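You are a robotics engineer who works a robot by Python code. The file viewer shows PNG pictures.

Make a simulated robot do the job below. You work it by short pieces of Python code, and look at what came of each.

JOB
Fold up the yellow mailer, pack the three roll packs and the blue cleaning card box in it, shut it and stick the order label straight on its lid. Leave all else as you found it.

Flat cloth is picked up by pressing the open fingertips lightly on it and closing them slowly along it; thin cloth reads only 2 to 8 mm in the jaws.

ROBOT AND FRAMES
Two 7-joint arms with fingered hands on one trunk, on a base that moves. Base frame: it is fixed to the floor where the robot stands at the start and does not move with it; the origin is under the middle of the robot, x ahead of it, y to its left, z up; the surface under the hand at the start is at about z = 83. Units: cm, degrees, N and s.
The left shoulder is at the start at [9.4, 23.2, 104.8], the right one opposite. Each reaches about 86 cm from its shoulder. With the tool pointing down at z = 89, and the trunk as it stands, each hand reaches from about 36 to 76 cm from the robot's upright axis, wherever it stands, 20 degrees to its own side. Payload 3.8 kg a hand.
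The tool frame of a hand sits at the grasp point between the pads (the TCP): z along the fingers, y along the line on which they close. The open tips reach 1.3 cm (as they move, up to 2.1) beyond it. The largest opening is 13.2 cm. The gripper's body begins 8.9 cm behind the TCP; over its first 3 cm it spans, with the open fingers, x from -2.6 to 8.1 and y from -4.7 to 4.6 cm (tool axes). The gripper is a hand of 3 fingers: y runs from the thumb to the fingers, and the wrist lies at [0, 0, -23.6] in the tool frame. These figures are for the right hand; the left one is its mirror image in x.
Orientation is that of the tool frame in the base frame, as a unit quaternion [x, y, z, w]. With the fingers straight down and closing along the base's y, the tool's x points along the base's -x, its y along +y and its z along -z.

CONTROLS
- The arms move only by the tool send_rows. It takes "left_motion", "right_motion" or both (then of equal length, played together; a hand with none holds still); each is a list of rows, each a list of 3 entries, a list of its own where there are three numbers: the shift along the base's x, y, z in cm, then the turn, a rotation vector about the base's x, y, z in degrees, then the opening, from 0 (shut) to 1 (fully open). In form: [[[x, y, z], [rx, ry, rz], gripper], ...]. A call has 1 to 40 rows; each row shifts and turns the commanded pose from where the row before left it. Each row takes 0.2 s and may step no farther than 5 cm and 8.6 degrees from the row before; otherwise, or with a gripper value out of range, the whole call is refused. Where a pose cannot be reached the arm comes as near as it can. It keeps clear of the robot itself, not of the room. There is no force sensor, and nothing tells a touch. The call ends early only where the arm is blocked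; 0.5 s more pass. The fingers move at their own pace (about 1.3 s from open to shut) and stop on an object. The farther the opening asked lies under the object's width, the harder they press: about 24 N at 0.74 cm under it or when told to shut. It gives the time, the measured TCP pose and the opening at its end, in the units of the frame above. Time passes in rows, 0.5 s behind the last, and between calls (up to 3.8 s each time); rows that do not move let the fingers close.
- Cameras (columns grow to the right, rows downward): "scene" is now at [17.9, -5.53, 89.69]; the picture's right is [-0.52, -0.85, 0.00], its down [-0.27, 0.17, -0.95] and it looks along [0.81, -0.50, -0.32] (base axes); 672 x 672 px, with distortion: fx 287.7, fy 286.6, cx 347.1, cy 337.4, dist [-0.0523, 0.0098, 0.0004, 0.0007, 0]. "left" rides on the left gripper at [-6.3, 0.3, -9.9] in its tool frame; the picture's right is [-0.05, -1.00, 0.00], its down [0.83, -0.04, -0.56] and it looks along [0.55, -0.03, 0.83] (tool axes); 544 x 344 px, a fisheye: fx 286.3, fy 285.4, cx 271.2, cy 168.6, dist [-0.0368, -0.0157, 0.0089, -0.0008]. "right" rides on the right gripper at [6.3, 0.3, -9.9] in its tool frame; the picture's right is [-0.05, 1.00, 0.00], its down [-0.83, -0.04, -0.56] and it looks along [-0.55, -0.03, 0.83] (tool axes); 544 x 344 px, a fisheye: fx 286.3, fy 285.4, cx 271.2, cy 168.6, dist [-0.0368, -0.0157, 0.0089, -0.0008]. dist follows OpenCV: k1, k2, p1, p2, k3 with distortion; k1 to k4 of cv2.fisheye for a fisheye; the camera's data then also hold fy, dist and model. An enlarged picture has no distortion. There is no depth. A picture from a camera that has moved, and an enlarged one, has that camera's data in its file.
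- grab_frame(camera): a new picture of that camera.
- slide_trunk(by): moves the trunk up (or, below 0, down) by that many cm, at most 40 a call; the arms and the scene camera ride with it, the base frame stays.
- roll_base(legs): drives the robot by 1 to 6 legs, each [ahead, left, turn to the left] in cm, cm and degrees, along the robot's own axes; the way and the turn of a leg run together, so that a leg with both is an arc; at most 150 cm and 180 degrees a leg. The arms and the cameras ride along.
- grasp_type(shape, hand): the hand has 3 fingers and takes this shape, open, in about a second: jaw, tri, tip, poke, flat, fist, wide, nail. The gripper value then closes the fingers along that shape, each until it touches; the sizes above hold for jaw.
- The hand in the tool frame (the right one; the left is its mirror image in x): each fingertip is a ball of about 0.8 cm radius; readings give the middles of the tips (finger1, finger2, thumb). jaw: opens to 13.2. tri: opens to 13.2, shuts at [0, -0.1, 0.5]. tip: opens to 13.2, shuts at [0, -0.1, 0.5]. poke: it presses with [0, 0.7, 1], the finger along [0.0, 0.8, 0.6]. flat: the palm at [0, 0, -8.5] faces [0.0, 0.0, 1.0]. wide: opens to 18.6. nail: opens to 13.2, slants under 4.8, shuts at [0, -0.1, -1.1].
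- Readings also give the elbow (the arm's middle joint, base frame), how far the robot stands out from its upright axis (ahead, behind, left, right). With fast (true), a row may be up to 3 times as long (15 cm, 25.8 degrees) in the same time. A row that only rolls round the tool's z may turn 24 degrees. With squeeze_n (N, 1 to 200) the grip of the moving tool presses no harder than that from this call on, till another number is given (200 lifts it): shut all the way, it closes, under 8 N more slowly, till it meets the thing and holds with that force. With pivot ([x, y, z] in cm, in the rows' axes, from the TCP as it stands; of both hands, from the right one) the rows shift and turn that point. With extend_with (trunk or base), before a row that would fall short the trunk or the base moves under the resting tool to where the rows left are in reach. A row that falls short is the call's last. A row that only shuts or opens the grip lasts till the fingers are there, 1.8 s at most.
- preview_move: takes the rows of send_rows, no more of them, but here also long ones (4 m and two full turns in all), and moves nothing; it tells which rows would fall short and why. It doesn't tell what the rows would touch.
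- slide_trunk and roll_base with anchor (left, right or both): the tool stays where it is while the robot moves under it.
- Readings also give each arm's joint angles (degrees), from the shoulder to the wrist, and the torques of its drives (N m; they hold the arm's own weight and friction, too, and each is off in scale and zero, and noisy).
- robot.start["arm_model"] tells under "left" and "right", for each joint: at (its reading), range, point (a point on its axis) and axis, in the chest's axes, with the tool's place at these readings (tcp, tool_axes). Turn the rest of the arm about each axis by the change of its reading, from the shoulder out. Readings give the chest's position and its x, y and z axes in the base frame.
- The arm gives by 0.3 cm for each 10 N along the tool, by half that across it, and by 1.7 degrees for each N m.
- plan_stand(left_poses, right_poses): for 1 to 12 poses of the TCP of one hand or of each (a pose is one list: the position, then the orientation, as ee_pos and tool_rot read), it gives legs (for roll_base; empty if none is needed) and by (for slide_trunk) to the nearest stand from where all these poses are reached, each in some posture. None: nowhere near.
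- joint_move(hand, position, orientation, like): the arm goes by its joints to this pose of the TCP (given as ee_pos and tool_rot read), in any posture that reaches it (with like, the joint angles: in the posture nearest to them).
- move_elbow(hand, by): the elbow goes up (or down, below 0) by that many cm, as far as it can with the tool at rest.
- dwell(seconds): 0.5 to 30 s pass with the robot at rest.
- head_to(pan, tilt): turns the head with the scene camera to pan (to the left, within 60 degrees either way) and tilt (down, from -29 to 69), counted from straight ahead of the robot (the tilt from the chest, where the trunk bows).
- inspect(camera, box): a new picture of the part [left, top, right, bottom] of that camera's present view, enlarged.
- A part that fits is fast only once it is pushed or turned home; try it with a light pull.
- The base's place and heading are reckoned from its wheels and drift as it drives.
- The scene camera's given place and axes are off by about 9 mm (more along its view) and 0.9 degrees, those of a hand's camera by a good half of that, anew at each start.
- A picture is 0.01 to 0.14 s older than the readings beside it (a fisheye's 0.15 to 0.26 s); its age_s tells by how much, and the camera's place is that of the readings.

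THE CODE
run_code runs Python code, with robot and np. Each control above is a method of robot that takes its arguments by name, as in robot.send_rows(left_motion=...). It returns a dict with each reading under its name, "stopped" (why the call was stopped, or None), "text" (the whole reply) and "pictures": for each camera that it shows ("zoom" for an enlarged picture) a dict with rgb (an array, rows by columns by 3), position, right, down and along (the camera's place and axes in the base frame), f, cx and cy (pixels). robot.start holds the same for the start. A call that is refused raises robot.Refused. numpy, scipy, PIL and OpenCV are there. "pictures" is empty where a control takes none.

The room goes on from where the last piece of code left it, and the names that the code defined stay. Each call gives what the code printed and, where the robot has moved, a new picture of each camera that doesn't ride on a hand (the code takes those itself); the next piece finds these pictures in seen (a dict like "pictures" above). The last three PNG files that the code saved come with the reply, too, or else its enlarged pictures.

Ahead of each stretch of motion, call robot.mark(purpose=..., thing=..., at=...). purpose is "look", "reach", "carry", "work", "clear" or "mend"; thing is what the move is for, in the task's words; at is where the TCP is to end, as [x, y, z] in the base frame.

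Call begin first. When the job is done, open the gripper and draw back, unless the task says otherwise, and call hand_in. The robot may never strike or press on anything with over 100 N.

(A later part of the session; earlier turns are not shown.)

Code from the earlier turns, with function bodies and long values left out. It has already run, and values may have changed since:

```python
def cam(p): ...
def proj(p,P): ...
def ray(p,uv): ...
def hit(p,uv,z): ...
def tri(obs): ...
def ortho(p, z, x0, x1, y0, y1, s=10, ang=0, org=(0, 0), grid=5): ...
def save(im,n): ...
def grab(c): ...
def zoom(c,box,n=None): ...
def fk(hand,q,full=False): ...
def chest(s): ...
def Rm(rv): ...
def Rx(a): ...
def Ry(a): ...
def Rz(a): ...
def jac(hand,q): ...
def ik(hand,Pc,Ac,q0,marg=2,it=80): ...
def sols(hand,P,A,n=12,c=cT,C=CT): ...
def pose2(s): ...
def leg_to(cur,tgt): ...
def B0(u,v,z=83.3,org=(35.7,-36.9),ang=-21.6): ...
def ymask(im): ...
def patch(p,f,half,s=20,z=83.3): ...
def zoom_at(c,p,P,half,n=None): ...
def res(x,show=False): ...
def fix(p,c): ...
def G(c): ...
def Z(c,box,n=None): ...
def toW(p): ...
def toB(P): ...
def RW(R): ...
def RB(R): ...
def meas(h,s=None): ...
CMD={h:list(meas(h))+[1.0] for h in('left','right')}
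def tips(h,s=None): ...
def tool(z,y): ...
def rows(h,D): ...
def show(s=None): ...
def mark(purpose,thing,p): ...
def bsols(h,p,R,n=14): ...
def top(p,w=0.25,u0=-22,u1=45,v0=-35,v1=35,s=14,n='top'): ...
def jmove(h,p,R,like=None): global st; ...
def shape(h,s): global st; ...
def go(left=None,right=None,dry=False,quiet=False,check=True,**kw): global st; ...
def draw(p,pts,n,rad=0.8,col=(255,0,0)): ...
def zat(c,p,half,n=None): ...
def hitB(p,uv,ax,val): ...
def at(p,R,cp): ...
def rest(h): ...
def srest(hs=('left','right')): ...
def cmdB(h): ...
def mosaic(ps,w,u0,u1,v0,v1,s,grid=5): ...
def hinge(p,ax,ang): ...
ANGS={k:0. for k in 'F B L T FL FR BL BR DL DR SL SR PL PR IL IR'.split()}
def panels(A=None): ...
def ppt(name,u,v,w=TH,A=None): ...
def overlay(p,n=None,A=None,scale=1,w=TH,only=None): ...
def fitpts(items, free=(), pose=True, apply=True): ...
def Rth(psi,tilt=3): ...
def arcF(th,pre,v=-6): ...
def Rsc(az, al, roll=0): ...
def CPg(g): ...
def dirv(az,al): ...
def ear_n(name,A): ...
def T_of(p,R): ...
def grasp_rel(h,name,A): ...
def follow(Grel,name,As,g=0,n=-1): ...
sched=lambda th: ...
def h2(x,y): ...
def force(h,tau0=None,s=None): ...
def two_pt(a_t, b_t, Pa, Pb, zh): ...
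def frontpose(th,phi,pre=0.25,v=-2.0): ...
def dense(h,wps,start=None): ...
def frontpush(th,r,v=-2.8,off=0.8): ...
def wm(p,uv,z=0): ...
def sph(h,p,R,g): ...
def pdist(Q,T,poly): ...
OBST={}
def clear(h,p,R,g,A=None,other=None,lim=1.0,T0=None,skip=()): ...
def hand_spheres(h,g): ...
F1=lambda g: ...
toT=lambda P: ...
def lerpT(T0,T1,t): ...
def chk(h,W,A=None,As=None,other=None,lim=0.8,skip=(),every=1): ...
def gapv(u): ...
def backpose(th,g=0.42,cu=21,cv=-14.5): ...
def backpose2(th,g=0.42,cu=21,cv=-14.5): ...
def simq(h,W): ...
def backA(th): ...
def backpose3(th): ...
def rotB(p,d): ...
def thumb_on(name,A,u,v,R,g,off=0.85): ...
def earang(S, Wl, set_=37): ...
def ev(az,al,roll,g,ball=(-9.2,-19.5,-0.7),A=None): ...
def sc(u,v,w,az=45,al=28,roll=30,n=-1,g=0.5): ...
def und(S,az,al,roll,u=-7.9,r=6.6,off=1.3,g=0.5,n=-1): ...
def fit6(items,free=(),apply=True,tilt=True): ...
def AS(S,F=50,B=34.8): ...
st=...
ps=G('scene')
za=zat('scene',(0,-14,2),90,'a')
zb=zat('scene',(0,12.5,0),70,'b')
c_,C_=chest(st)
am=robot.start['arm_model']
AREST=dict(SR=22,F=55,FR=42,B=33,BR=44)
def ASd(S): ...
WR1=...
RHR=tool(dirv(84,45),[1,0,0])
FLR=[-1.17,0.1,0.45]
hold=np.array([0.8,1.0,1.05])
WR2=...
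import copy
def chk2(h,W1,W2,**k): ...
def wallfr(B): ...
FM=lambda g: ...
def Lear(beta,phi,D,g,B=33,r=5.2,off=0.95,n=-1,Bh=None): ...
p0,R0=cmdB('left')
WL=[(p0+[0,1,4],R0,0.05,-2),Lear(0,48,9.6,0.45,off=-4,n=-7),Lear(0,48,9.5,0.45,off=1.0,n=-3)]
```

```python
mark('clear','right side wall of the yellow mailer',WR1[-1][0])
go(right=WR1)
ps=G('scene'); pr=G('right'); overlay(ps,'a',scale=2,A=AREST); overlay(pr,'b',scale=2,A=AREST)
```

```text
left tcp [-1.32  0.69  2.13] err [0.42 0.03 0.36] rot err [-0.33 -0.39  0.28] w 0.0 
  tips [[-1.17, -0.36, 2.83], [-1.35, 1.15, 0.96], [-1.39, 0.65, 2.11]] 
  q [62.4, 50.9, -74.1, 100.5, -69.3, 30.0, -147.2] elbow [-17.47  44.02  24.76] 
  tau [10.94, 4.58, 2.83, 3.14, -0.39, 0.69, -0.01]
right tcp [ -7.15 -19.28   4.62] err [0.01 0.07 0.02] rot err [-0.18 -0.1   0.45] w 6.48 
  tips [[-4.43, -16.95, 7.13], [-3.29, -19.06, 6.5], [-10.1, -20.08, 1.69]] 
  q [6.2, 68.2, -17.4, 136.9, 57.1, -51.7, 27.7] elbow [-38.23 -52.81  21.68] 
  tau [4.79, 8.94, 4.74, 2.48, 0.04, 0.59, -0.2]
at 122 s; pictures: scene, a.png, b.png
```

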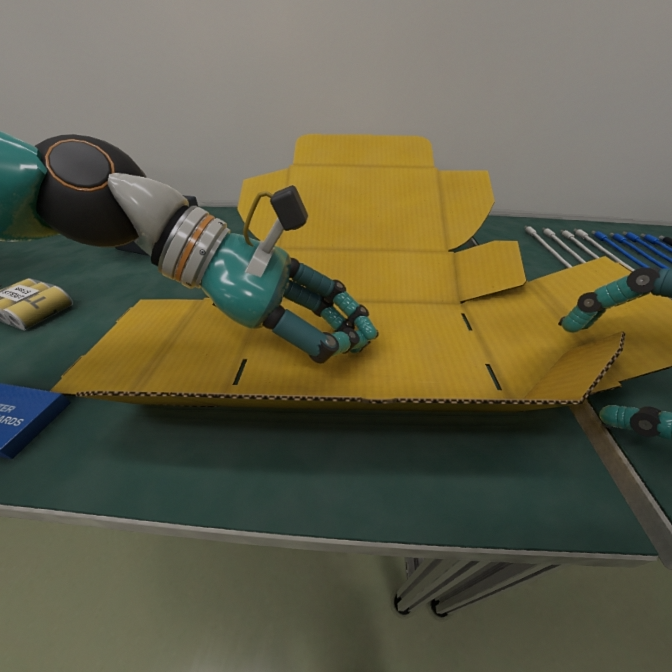

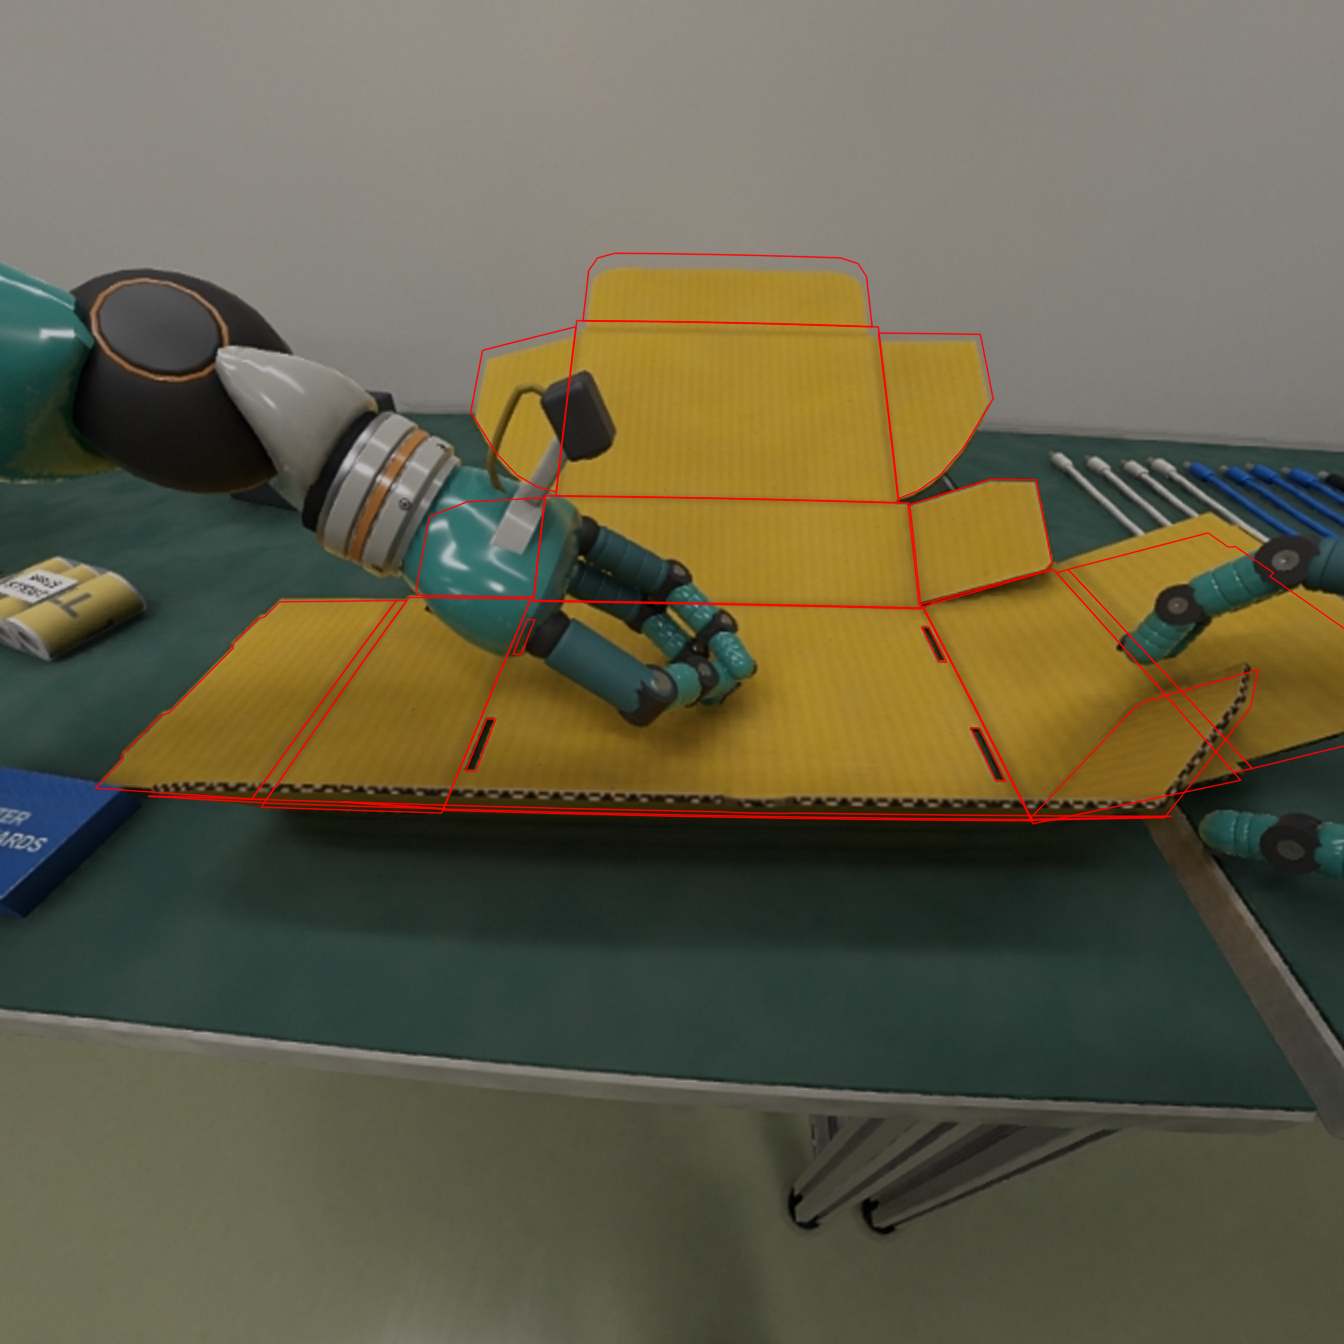

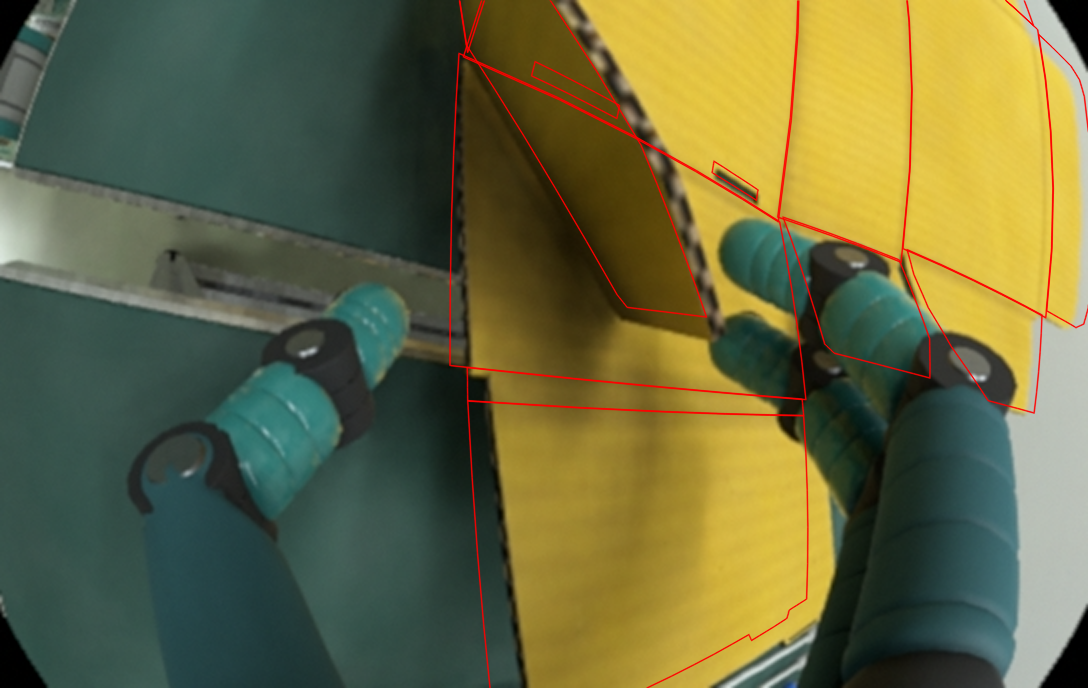

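```python
ANGS.update(SR=25,F=58,FR=44,BR=44)
fit6([(ps,h2(1248,664),'FR',-14.75,-20.8,0.135),(ps,h2(1172,803),'F',-16.5,-12.8,0.135),(ps,h2(150,789),'FL',-14.75,20.8,0.135),(ps,h2(1211,514),'IR',7.85,-29.85),(ps,h2(1036,480),'BR',14.75,-20.8),(ps,h2(866,333),'L',33.05,-11.55),
      (ps,h2(480,743),'base',-4.45,12.44),(ps,h2(987,754),'base',-4.45,-12.44),(ps,h2(934,644),'base',4.45,-12.44),(ps,h2(1246,776),'SR',-8.57,-21.25)],free=['F','FR','SR','B','BR'],tilt=False,apply=False)
ANGS.update(SR=25.5,F=59,FR=43,BR=44,B=31.2)
WL=[(cmdB('left')[0]+[0,1,4],cmdB('left')[1],0.05,-2),Lear(0,46,9.7,0.45,B=31.2,r=5.5,off=-4,n=-7),Lear(0,46,9.6,0.45,B=31.2,r=5.5,off=0.0,n=-3)]
chk('left',WL,lim=1.2); chk('right',WR2,lim=1.2)
DL_,DR_=dense('left',WL),dense('right',WR2); print(len(DL_),len(DR_))
for i in range(max(len(DL_),len(DR_))):
    a=DL_[min(i,len(DL_)-1)]; b=DR_[min(i,len(DR_)-1)]
    c=clear('right',toB(b[0]),RB(b[1]),b[2],other=(toB(a[0]),RB(a[1]),a[2])).get('other')
    if c: print(i,c)
```

```text
d pose [-0.1   0.    0.15] lift,roll,pitch [ 0. -0. -0.] {'F': 59.3, 'FR': 42.2, 'SR': 26.2, 'B': 31.5, 'BR': 42.5} 
 res [0.02 0.06 0.05 0.06 0.09 0.2  0.13 0.04 0.04 0.17]
left 13 [11.5 20.1  5.6] {'BL': ('f2tip', 0.8)}
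right 1 [ -6.1 -20.9   8.9] {'IR': ('thtip', 1.2)}
right 4 [ -2.7 -18.6  10.3] {'FR': ('thd', 0.38)}
right 11 [0.7 1.5 2.6] {'table': ('f2tip', 0.63), 'base': ('f2tip', 0.36)}
right 12 [0.7 1.5 2.1] {'table': ('f2tip', 0.11), 'base': ('f2tip', -0.16)}
right 13 [0.7 1.5 1.5] {'table': ('f2tip', -0.42), 'base': ('f2tip', -0.69)}
14 14
at 122 s; pictures: none, as the robot has not moved
```

```python
WR2=[sc(-10.3,-21.5,5.6,52,45,27,-1),sc(-6.5,-21.5,9.5,62,46,45,-3,0.4),(np.array([0.5,-11.5,11]),tool(dirv(78,45),[1,0,0.1]),0.1,-4),(at(hold+[0,-1.5,3],RHR,FLR),RHR,0,-3),(at(hold+[0,0,0.4],RHR,FLR),RHR,0,-1),(at(hold+[0,0,-0.65],RHR,FLR),RHR,0,-2)]
chk('right',WR2,lim=1.0)
mark('reach','back left ear of the yellow mailer (left hand); hold its base (right hand)',WL[-1][0])
go(left=WL,right=WR2)
ps=G('scene'); pl=G('left'); overlay(ps,'a',scale=2); overlay(pl,'b',scale=2)
```

```text
right 11 [0.7 1.5 2.6] {'table': ('f2tip', 0.63), 'base': ('f2tip', 0.36)}
right 12 [0.7 1.5 2.1] {'table': ('f2tip', 0.11), 'base': ('f2tip', -0.16)}
right 13 [0.7 1.5 1.5] {'table': ('f2tip', -0.42), 'base': ('f2tip', -0.69)}
left tcp [11.84 20.17  5.46] err [ 0.3   0.03 -0.14] rot err [-0.31 -0.3   0.05] w 5.87 
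  tips [[14.45, 22.47, 3.4], [12.4, 22.44, 2.2], [10.57, 17.31, 7.6]] 
  q [62.6, 66.9, -71.7, 87.2, -45.0, 30.7, -107.3] elbow [-21.37  50.05  30.03] 
  tau [14.95, 7.6, 6.92, 1.86, 0.2, -0.23, -0.09]
right tcp [1.33 1.85 2.15] err [0.66 0.33 0.61] rot err [ 0.65 -1.38  0.33] w 0.0 
  tips [[1.65, 2.95, 2.81], [1.87, 1.31, 1.09], [1.45, 1.89, 2.12]] 
  q [45.3, 38.6, -43.2, 100.9, 76.6, -58.7, 51.4] elbow [-19.8  -38.03  15.76] 
  tau [4.38, 4.63, -1.66, 1.02, 0.16, -2.46, 0.02]
at 126 s; pictures: scene, a.png, b.png
```

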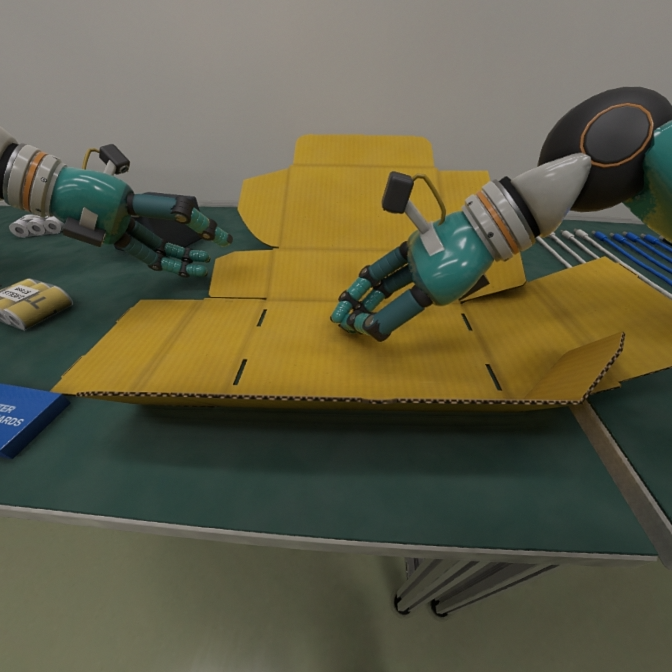

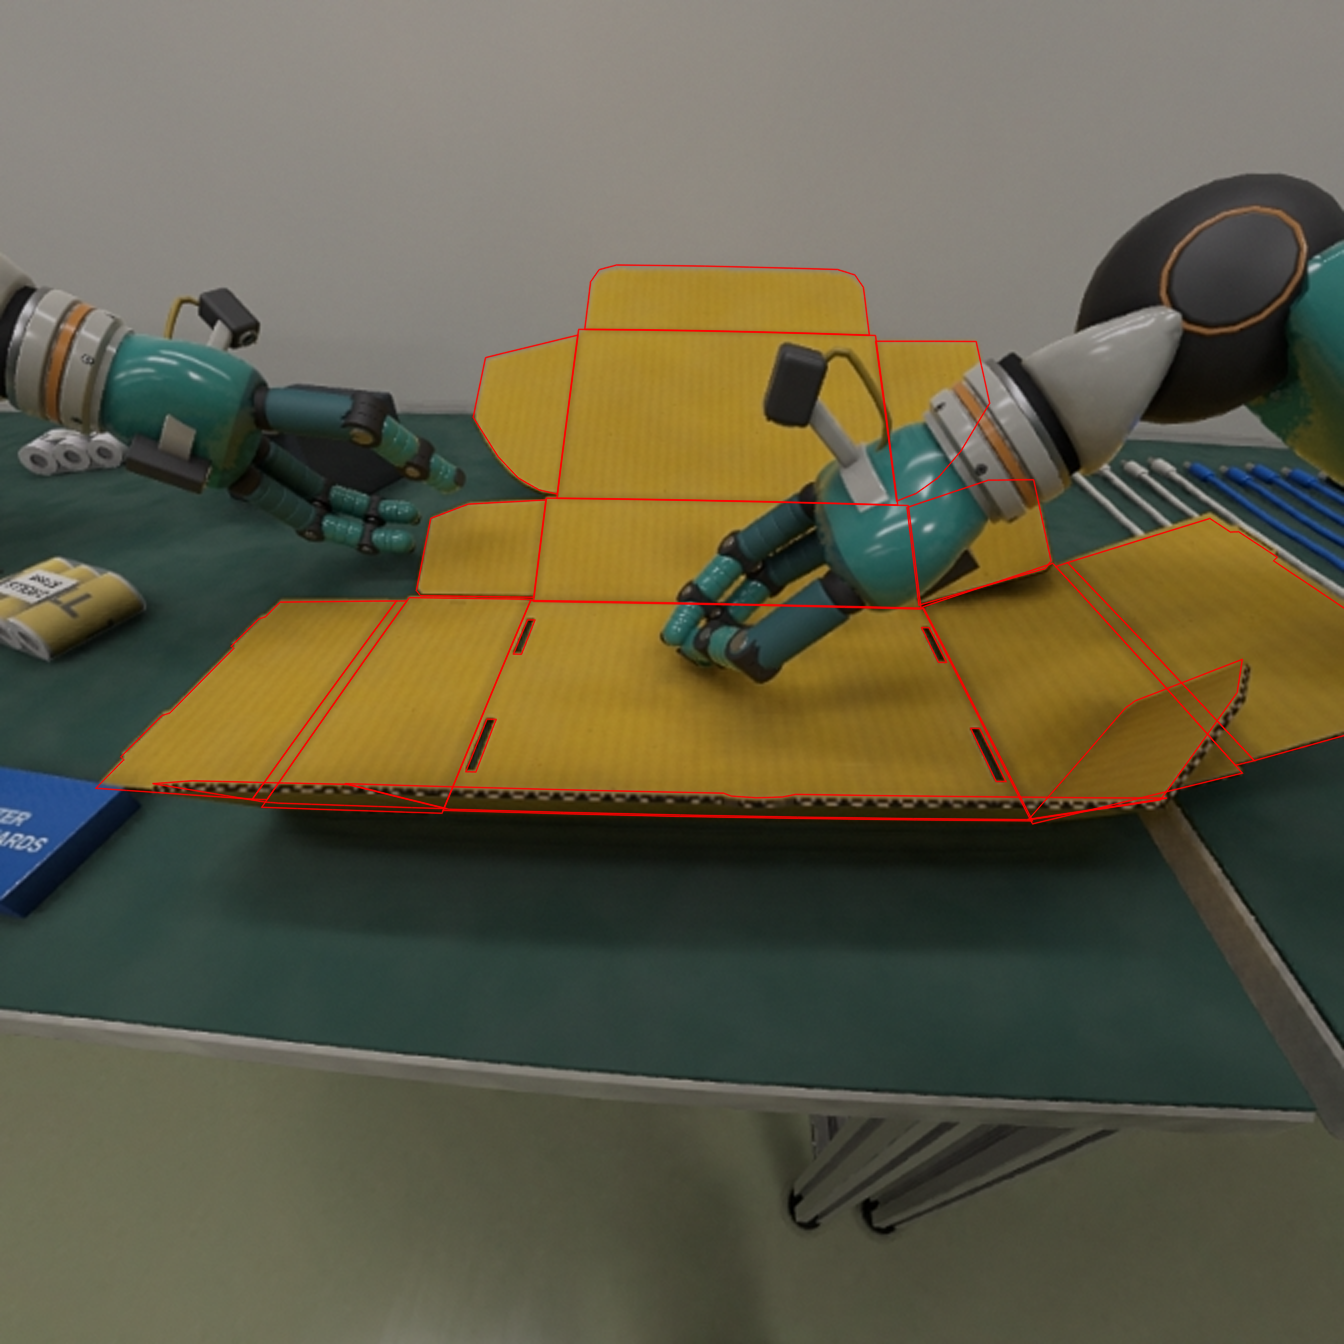

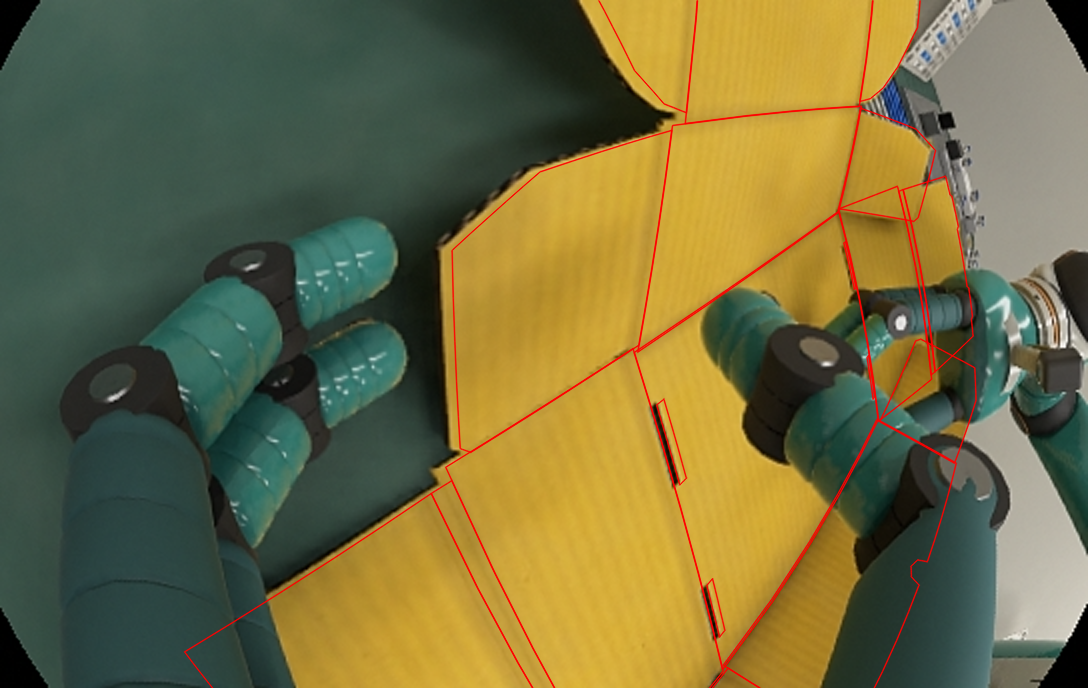

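```python
k=dict(B=31.2,r=5.4)
WL=[Lear(0,46,9.2,0.45,off=1.15,**k),Lear(0,46,7.7,0.45,off=1.15,**k),Lear(20,40,6.9,0.42,**k),Lear(45,28,6.1,0.35,**k),Lear(70,13,5.2,0.25,**k),Lear(90,0,4.6,0.15,**k)]
D_=dense('left',WL); print(len(D_))
chk('left',WL,As=[dict(BL=b) for b in (0,0,20,32,45,57,70,80,90)],lim=0.7)
print([(q.round().tolist(),round(e,2)) for q,el,e in simq('left',WL)][-1])
mark('work','back left ear of the yellow mailer',WL[-1][0])
go(left=WL)
ps=G('scene'); pl=G('left'); overlay(ps,'a',scale=2,A=dict(BL=90)); overlay(pl,'b',scale=2,A=dict(BL=90))
```

```text
9
left 0 [12.  19.7  4.6] {'table': ('f2tip', 0.53)}
left 1 [12.  18.2  4.6] {'table': ('f2tip', 0.53), 'BL': ('f2tip', 0.21)}
left 2 [10.9 17.2  6.5] {'BL': ('f1tip', 0.02)}
left 3 [10.5 16.2  7.1] {'BL': ('f1tip', 0.03)}
left 4 [10.2 15.3  7.7] {'BL': ('f2tip', 0.02)}
left 5 [10.2 14.2  7.7] {'BL': ('f1tip', 0.06)}
left 6 [10.1 13.2  7.7] {'BL': ('f2tip', 0.02)}
left 7 [10.3 12.6  7.5] {'BL': ('f2tip', 0.06)}
left 8 [10.4 12.   7.3] {'BL': ('f2tip', 0.01)}
([131.0, 26.0, -146.0, 105.0, 61.0, -23.0, -146.0], np.float64(0.01))
left tcp [10.77 11.98  7.26] err [ 0.38  0.02 -0.03] rot err [-0.02 -0.25 -0.16] w 1.82 
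  tips [[11.91, 13.03, 7.69], [9.85, 13.11, 6.46], [10.62, 11.55, 7.53]] 
  q [104.7, 45.8, -108.0, 104.9, -121.1, 55.0, 5.9] elbow [-11.02  35.49  42.88] 
  tau [16.08, 2.68, 5.33, 0.93, -0.31, -0.45, -0.01]
right tcp [1.33 1.85 2.16] err [0.66 0.33 0.62] rot err [ 0.61 -1.55  0.08] w 0.0 
  tips [[1.65, 2.95, 2.82], [1.87, 1.31, 1.11], [1.45, 1.89, 2.13]] 
  q [45.3, 38.6, -43.3, 100.9, 76.6, -58.7, 51.4] elbow [-19.8  -38.03  15.76] 
  tau [4.53, 4.11, -1.12, 1.24, 0.4, -2.11, -0.06]
at 129 s; pictures: scene, a.png, b.png
```

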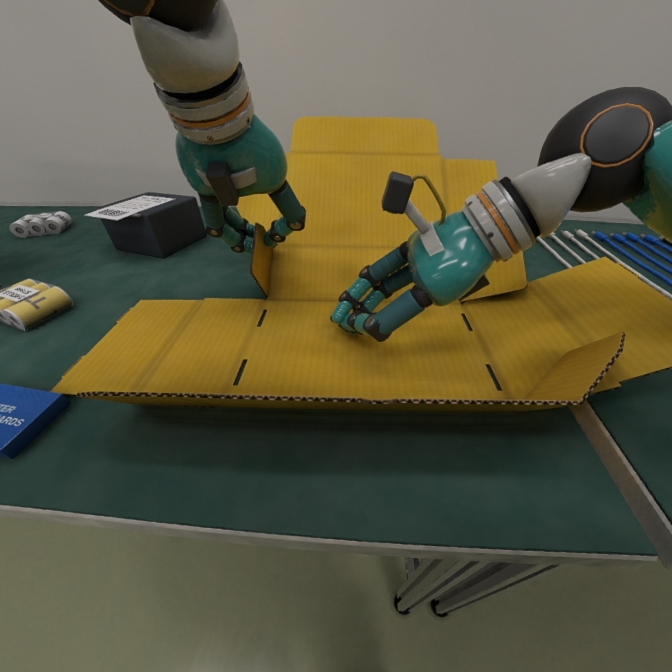

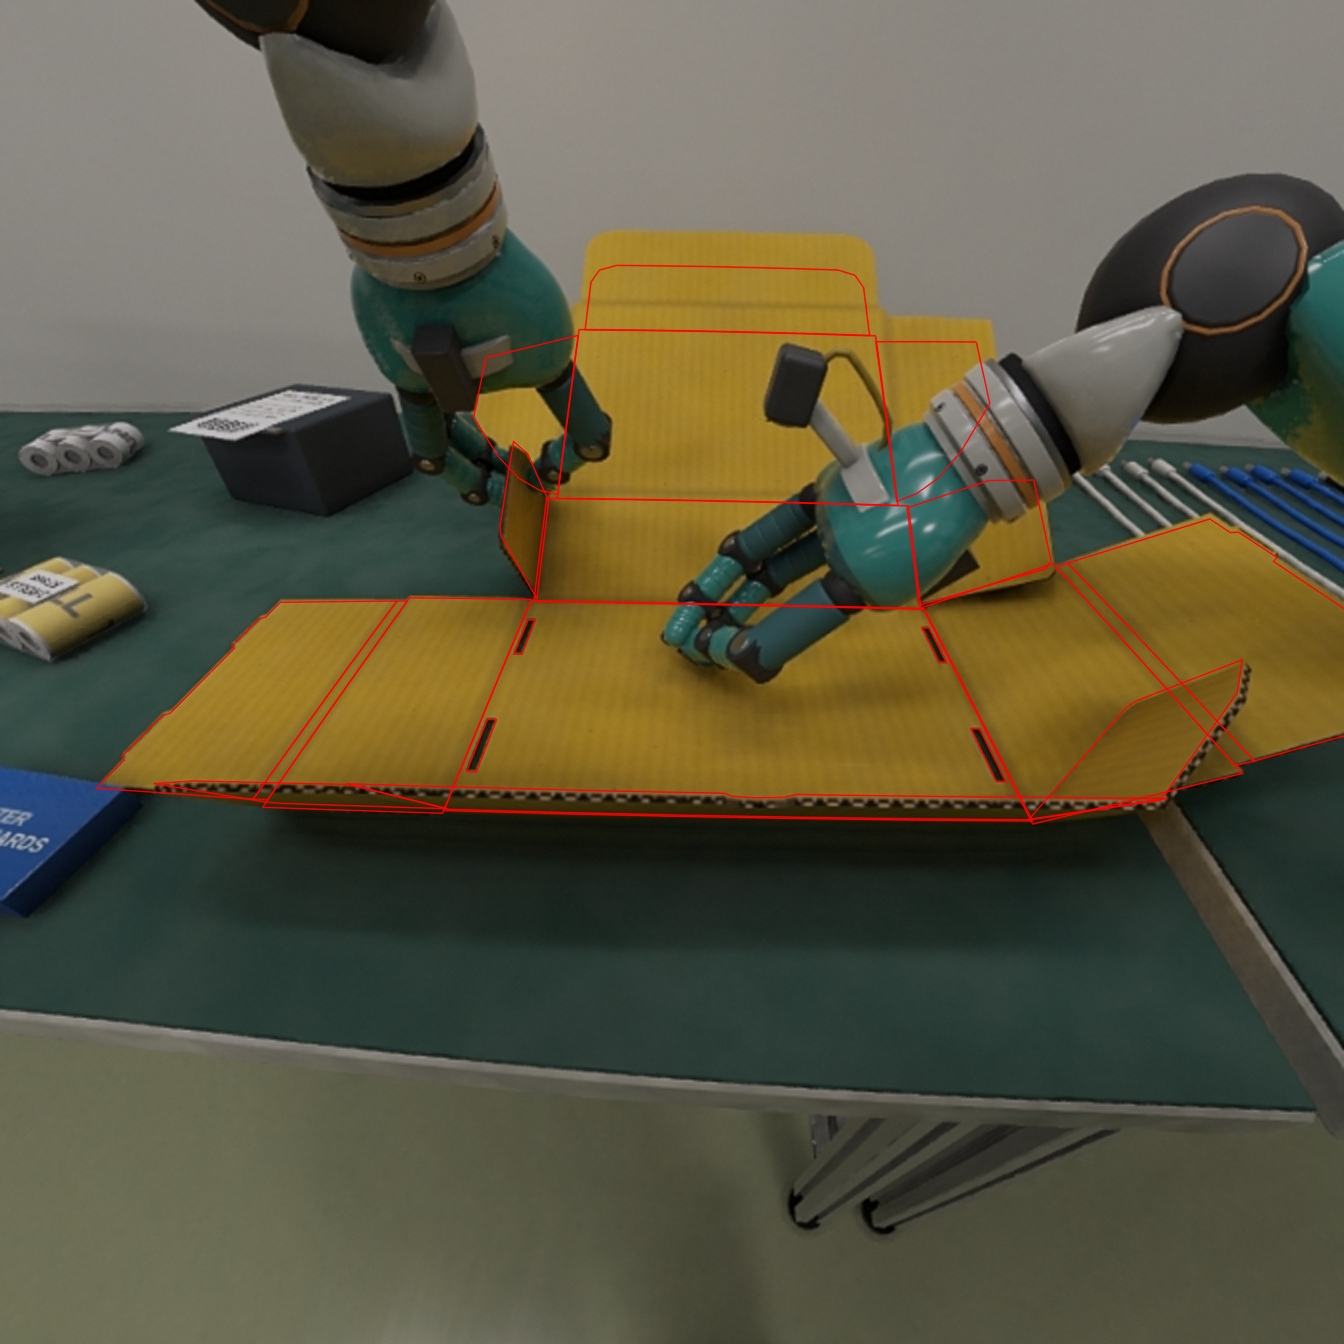

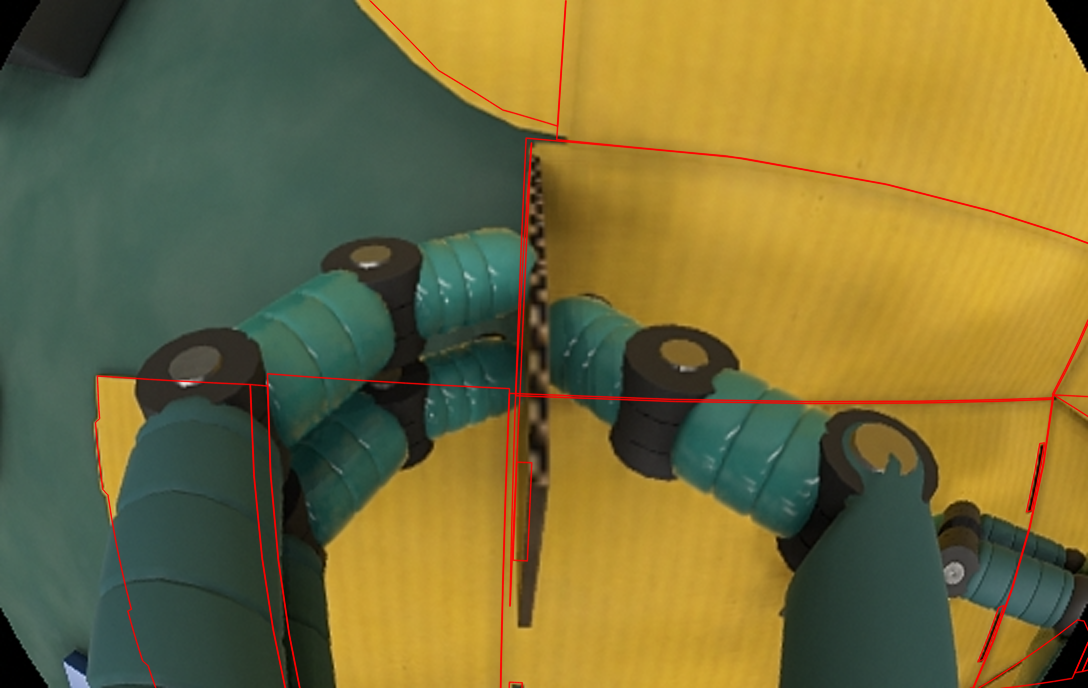

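```python
ANGS.update(BL=95,B=33.5,L=1)
pL,RL=cmdB('left'); HB=np.array([8.42,0,0.135])
rel=pL-HB; rL=np.hypot(rel[0],rel[2]); aL=np.degrees(np.arctan2(rel[2],rel[0]))-ANGS['B']; print(rL,aL)
def Lw(B,pre=0.5,v=12.2,al=33,az=0,n=-1):
    a=np.radians(B+aL); return (np.array([8.42+(rL-pre)*np.cos(a),v,0.135+(rL-pre)*np.sin(a)]),tool(dirv(az,al),Rz(az)@[0,1,0]),0,n)
WL=[(pL,RL,0,-2),Lw(44,0.25),Lw(55,0.5,n=-2)]
def Rp(f1,th,zh,g=1,n=-1):
    p,R=two_pt(F1(g),CPg(g),f1,th,zh); return (p,R,g,n)
def sidept(al_,r,off=0.85,u=0.3,psi=0):
    k='SR' if r<=8.25 else 'IR'
    return ppt(k,u,-13-r,-off,dict(SR=al_,PR=psi/2,IR=psi/2))
pR,RR=cmdB('right')
f0=sidept(26,14,1.3); zs=dirv(88,62)
pre0=Rp(f0+[0,-4.6,1.2],f0+[-14.5,-4.6,-1.0],zs)
WR=[(None,None,0,-3),(pR+[0,-1.5,4.5],RR,0,-1),(np.array([-1,-13,11.5]),tool(dirv(86,50),[1,0,0.05]),0.25,-3),(np.array([-4.5,-28,11.5]),tool(dirv(88,57),[1,0,0.1]),0.9,-4),(pre0[0]+[0,-0.6,3],pre0[1],1,-2),pre0]
chk('right',WR,lim=1.2,A=dict(B=55))
for q,el,e in simq('right',WR)[3::2]: print(q.round(),el.round(),round(e,2))
print(OBST)
go(left=WL,right=WR,dry=True)
```

```text
7.427651041883963 41.06342295838324
right 0 [0.7 1.5 1.5] {'table': ('f2tip', -0.42), 'base': ('f2tip', -0.69)}
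right 1 [0.7 1.5 1.5] {'table': ('f2tip', -0.42), 'base': ('f2tip', -0.69)}
right 2 [0.7 1.5 1.5] {'table': ('f2tip', -0.42), 'base': ('f2tip', -0.69)}
[ 47.  43. -40. 106.  80. -63.  55.] [-19. -40.  18.] 0.0
[ 40.  55. -30. 110.  95. -65.  44.] [-24. -46.  20.] 0.01
[ 30.  64. -19. 108. 110. -68.  29.] [-29. -50.  22.] 0.01
[ 20.  68. -10. 102. 121. -74.  14.] [-33. -52.  23.] 0.01
[ 10.  68.  -3.  95. 127. -79.   1.] [-37. -53.  23.] 0.01
[  6.  64.  -4.  89. 127. -79.  -6.] [-38. -52.  20.] 0.0
{'printer': (array([ 72.39, -12.49,  86.75]), np.float64(-39.34744995711945), array([5.4, 6.2, 3.7])), 'pack1': (array([53.25,  1.3 , 84.55]), np.float64(-45.34744995711945), array([3.2, 4.3, 1.5])), 'blue': (array([33.7 , -2.82, 84.05]), np.float64(-30.552469089838148), array([2.9, 4.7, 0.9])), 'hoses': (array([ 25.5 , -93.15,  83.65]), -24.6, array([30. , 19.5,  0.7]))}
14 rows; every row is in reach
at 129 s; pictures: scene
```

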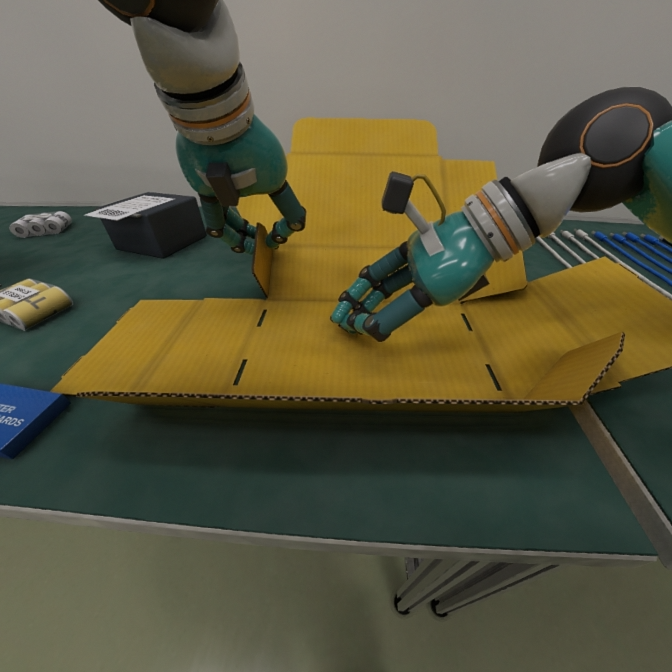

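```python
WR[0]=(None,None,0,-5)
mark('work','back wall of the yellow mailer (left hand); reach its right side wall (right hand)',WR[-1][0])
go(left=WL,right=WR)
ANGS.update(B=55)
ps=G('scene'); pl=G('left'); pr=G('right'); overlay(ps,'a',scale=2); overlay(pl,'b',scale=2); overlay(pr,'c',scale=2)
```

```text
left tcp [ 8.38 12.12  7.49] err [ 0.69 -0.08  0.47] rot err [-0.34 -0.95  0.07] w 0.8 
  tips [[9.55, 13.06, 7.95], [7.59, 12.96, 6.54], [8.43, 11.6, 7.43]] 
  q [104.2, 47.9, -107.8, 112.4, -127.7, 58.6, 12.9] elbow [-11.58  37.01  42.93] 
  tau [11.26, 0.42, 3.6, 2.43, 0.78, -0.85, -0.09]
right tcp [ -7.05 -31.55   4.63] err [-0.01 -0.05 -0.1 ] rot err [-0.2  -0.67  0.05] w 12.06 
  tips [[0.24, -30.86, 6.12], [0.33, -32.01, 4.0], [-14.21, -30.78, 3.73]] 
  q [5.6, 61.9, -1.8, 89.7, 124.4, -80.4, -5.8] elbow [-38.67 -51.51  19.32] 
  tau [5.16, 11.47, 5.48, 2.4, 0.8, 0.08, -0.17]
at 133 s; pictures: scene, a.png, b.png, c.png
```

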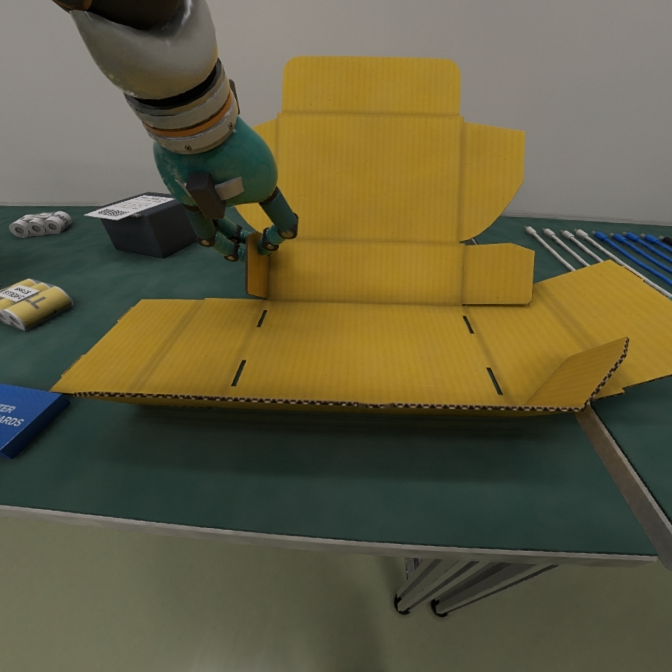

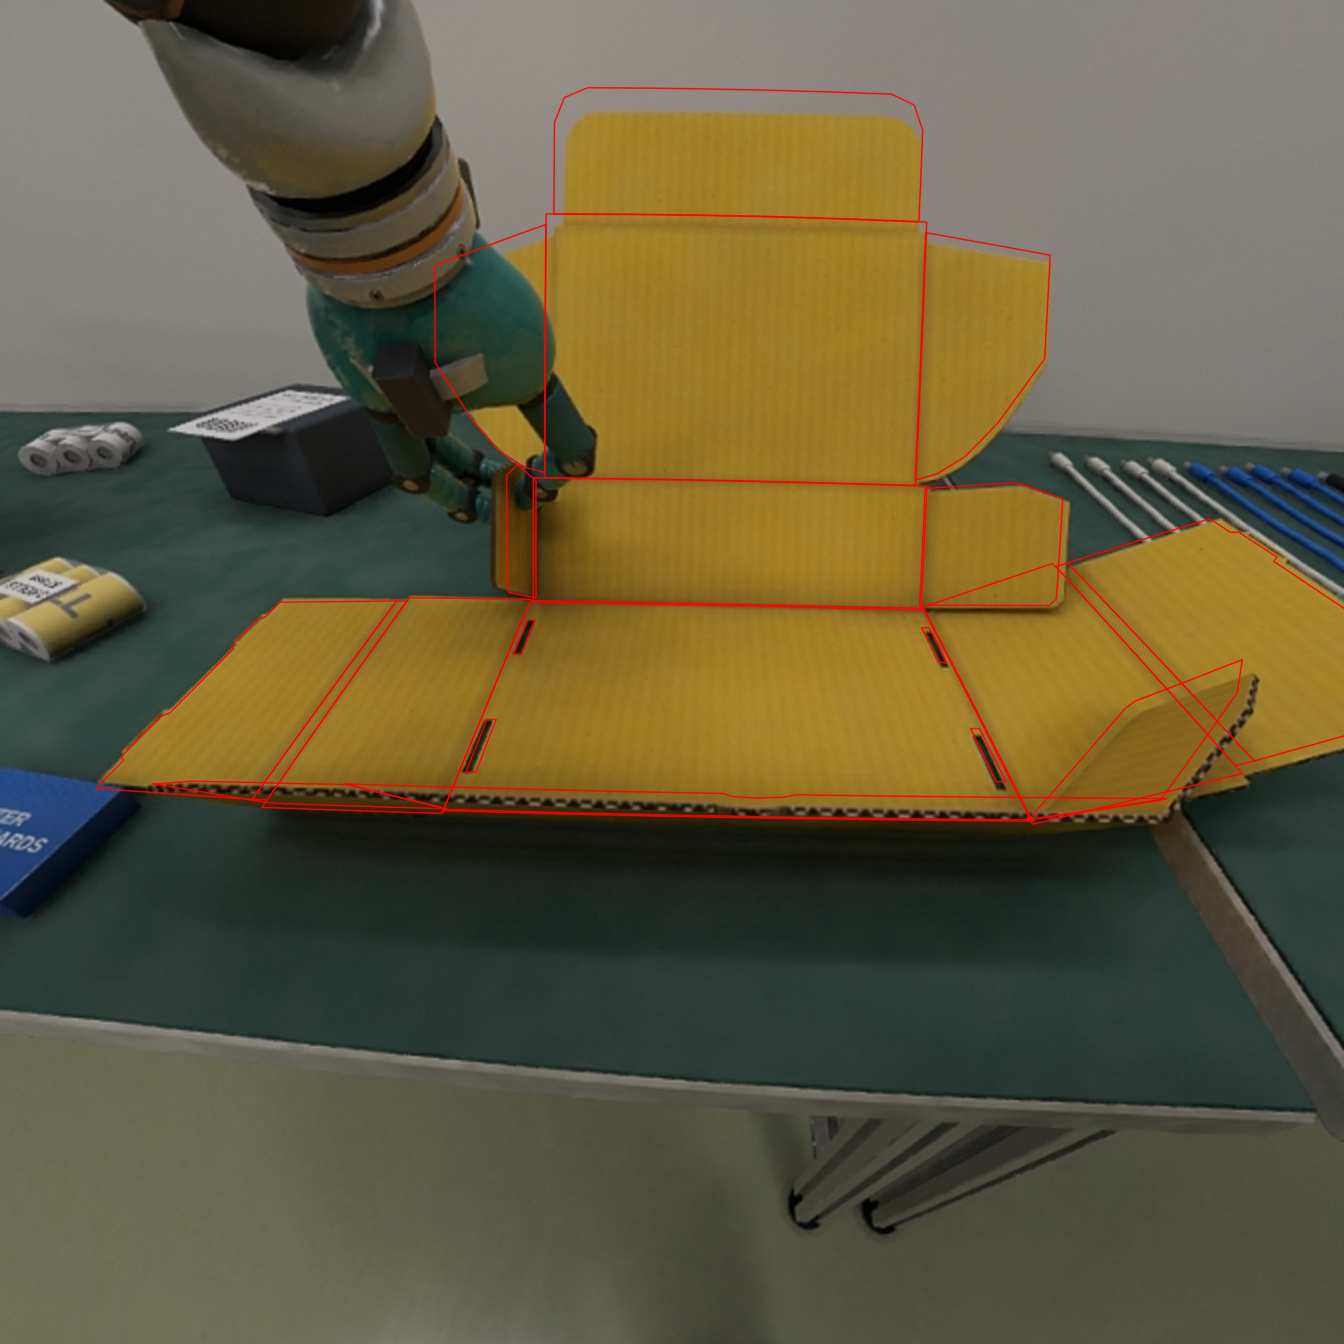

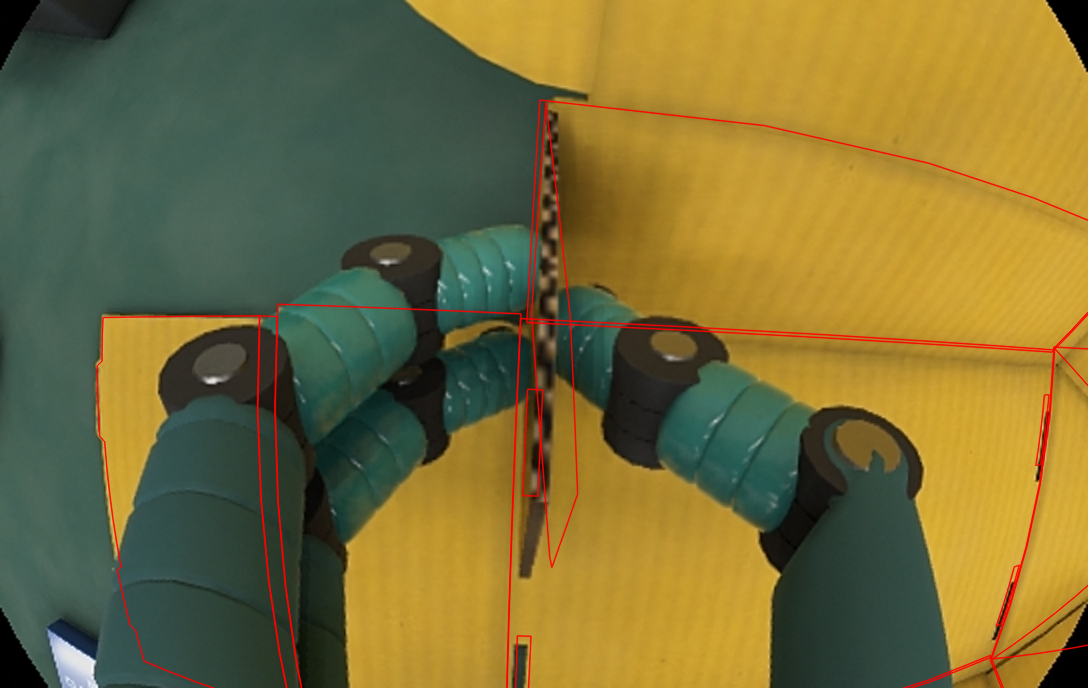

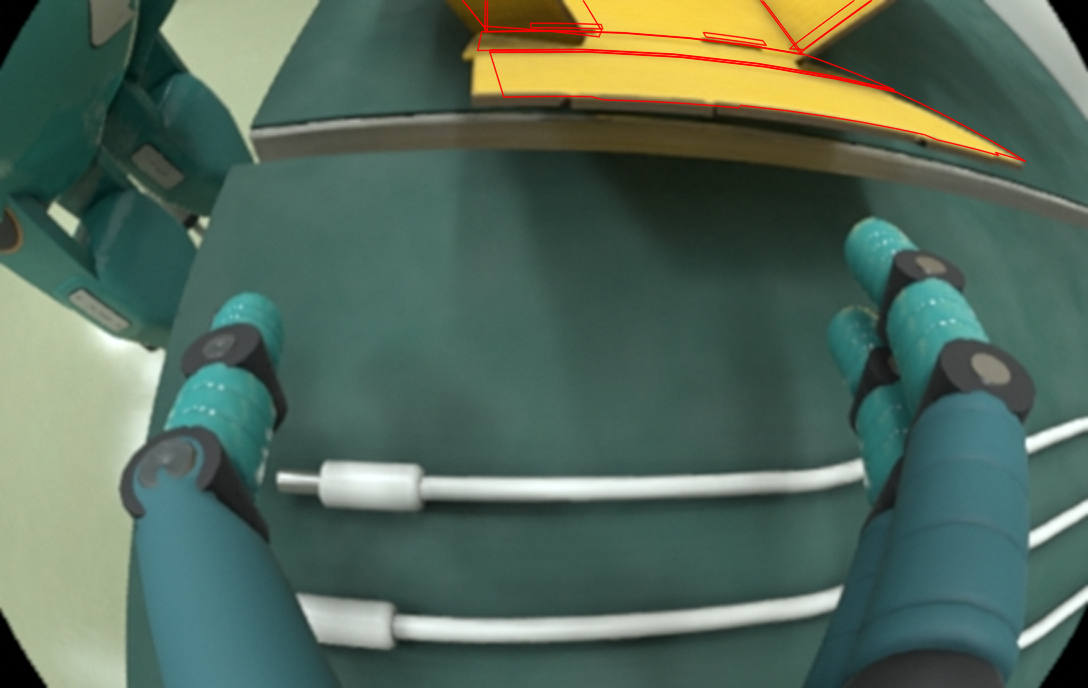

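```python
za=zat('scene',(0,-14,2),90,'a'); zb=zat('scene',(0,12.5,0),70,'b')
```

```text
at 133 s; pictures: a.png, b.png
```

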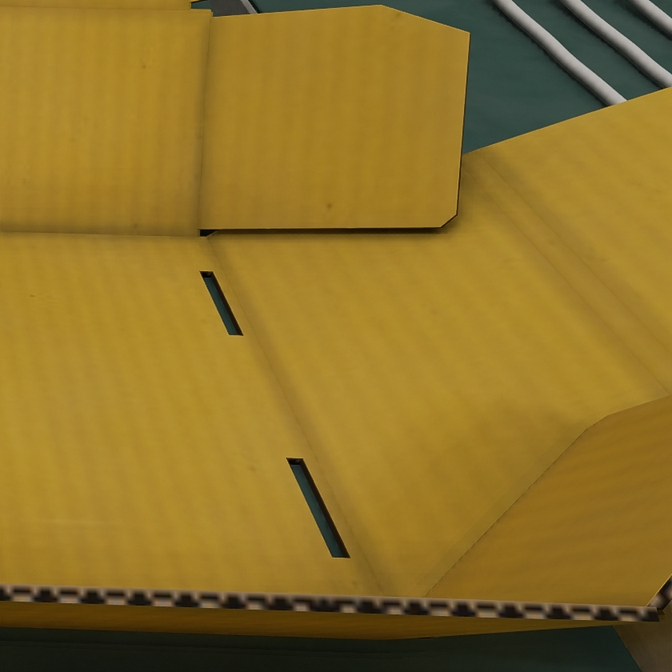

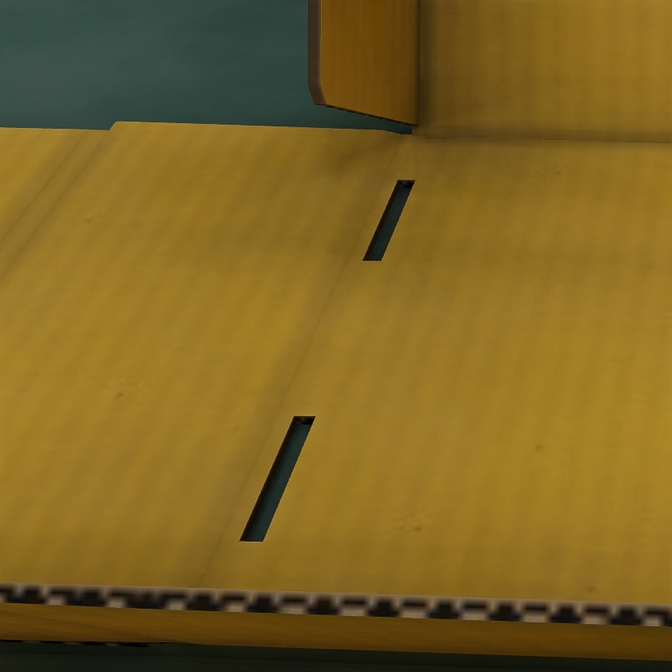

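```python
fit6([(za,(200,271),'base',6.2,-12.2),(za,(243,335),'base',2.7,-12.68),(za,(286,459),'base',-2.7,-12.2),(za,(350,557),'base',-6.2,-12.68),
      (zb,(294,416),'base',-2.7,12.68),(zb,(262,541),'base',-6.2,12.2),(zb,(415,180),'base',6.2,12.2),(zb,(362,261),'base',2.7,12.68),
      (ps,h2(1257,677),'FR',-14.75,-20.8,0.135),(ps,h2(1181,818),'F',-16.5,-12.8,0.135),(za,(469,33),'BR',14.75,-20.8),(za,(212,11),'B',16.5,-12.8),(zb,(320,88),'BL',9.1,20.8),(ps,h2(1215,519),'IR',7.85,-29.85),(ps,h2(922,228),'L',33.05,-11.55),(ps,h2(1048,263),'DR',29.9,-19.2)],free=['F','FR','SR','B','BR','L','DR','BL'],tilt=False)
def ASu(S,psi=0):
    F=59-max(0,min(S,56)-26)*0.26; B=ANGS['B']
    return dict(SR=S,F=F,FR=earang(S,F,42) if S<84 else 87,BR=earang(S,B,43) if S<84 else 87,PR=psi/2,IR=psi/2)
steps=[(26,14.5,1.3,0,0.5,-2.2,62),(34,12,0.9,10,0.8,-2.4,62),(42,10,0.85,15,1.5,-2.5,62),(51,8.2,0.85,10,2.2,-2.5,62),(62,7.6,0.85,8,3,-2.5,61),(74,7.2,0.85,8,3.5,-2.5,59),(86,6.9,0.85,8,3.9,-2.5,57)]
WR=[]
for al_,r,off,psi,dv,dw,tl in steps:
    f=sidept(al_,r,off,0.2,psi); WR.append(Rp(f,f+[-14.3,dv,dw],dirv(84,tl)))
print(len(dense('right',WR)))
for (p,R,g,_),s in zip(WR,steps): print(s[0],p+R@F1(1),p+R@CPg(1),clear('right',p,R,1,ASu(s[0],s[3]),lim=2.0))
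for q,el,e in simq('right',WR): print(q.round(),el.round(),round(e,2))
```

```text
d pose [-0.31  0.   -0.68] lift,roll,pitch [0. 0. 0.] {'F': 58.3, 'FR': 41.7, 'SR': 26.5, 'B': 53.7, 'BR': 38.8, 'L': 0.6, 'DR': 17.1, 'BL': 91.1} 
 res [0.08 0.02 0.1  0.07 0.03 0.08 0.04 0.04 0.07 0.22 0.   0.07 0.03 0.17 0.08 0.15]
7
26 [  0.2  -26.66   5.2 ] [-14.57 -26.15   2.93] {'IR': ('f1d', 0.33)}
34 [  0.2  -23.3    6.56] [-14.52 -22.47   4.09] {'IR': ('f1tip', 0.12)}
42 [  0.2  -20.98   6.53] [-14.45 -19.45   3.97] {'SR': ('f1tip', 1.21), 'PR': ('f1tip', 0.57), 'IR': ('f1tip', 0.07)}
51 [  0.2  -18.93   5.89] [-14.36 -16.69   3.34] {'SR': ('f1tip', 0.07), 'PR': ('f1tip', 0.07), 'IR': ('f1tip', 0.41)}
62 [  0.2  -17.44   6.38] [-14.22 -14.41   3.86] {'F': ('thtip', 1.76), 'FR': ('thtip', 1.76), 'SR': ('f1tip', 0.07), 'PR': ('f1tip', 0.3), 'IR': ('f1d', 0.72)}
74 [  0.2  -15.93   6.78] [-14.12 -12.43   4.28] {'F': ('thd', 0.67), 'FR': ('thd', 0.74), 'SR': ('f1tip', 0.06), 'PR': ('f1tip', 0.58), 'IR': ('f1d', 1.07)}
86 [  0.2  -14.46   6.95] [-14.02 -10.59   4.46] {'F': ('thd', -0.04), 'FR': ('thd', 0.11), 'SR': ('f1tip', 0.06), 'PR': ('f1tip', 0.82), 'IR': ('f1d', 1.41)}
[  2.  60.  -3.  99. 121. -71.   0.] [-39. -52.  18.] 0.01
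[  2.  60.  -4. 106. 118. -66.   6.] [-39. -51.  18.] 0.0
[  2.  59.  -6. 111. 114. -59.  11.] [-40. -51.  17.] 0.01
[  2.  57.  -9. 114. 110. -54.  16.] [-40. -51.  17.] 0.01
[  2.  58. -11. 119. 104. -48.  24.] [-40. -51.  17.] 0.01
[  4.  60. -15. 124.  96. -44.  34.] [-39. -51.  17.] 0.0
[  6.  60. -18. 127.  86. -42.  45.] [-38. -51.  18.] 0.0
at 133 s; pictures: none, as the robot has not moved
```

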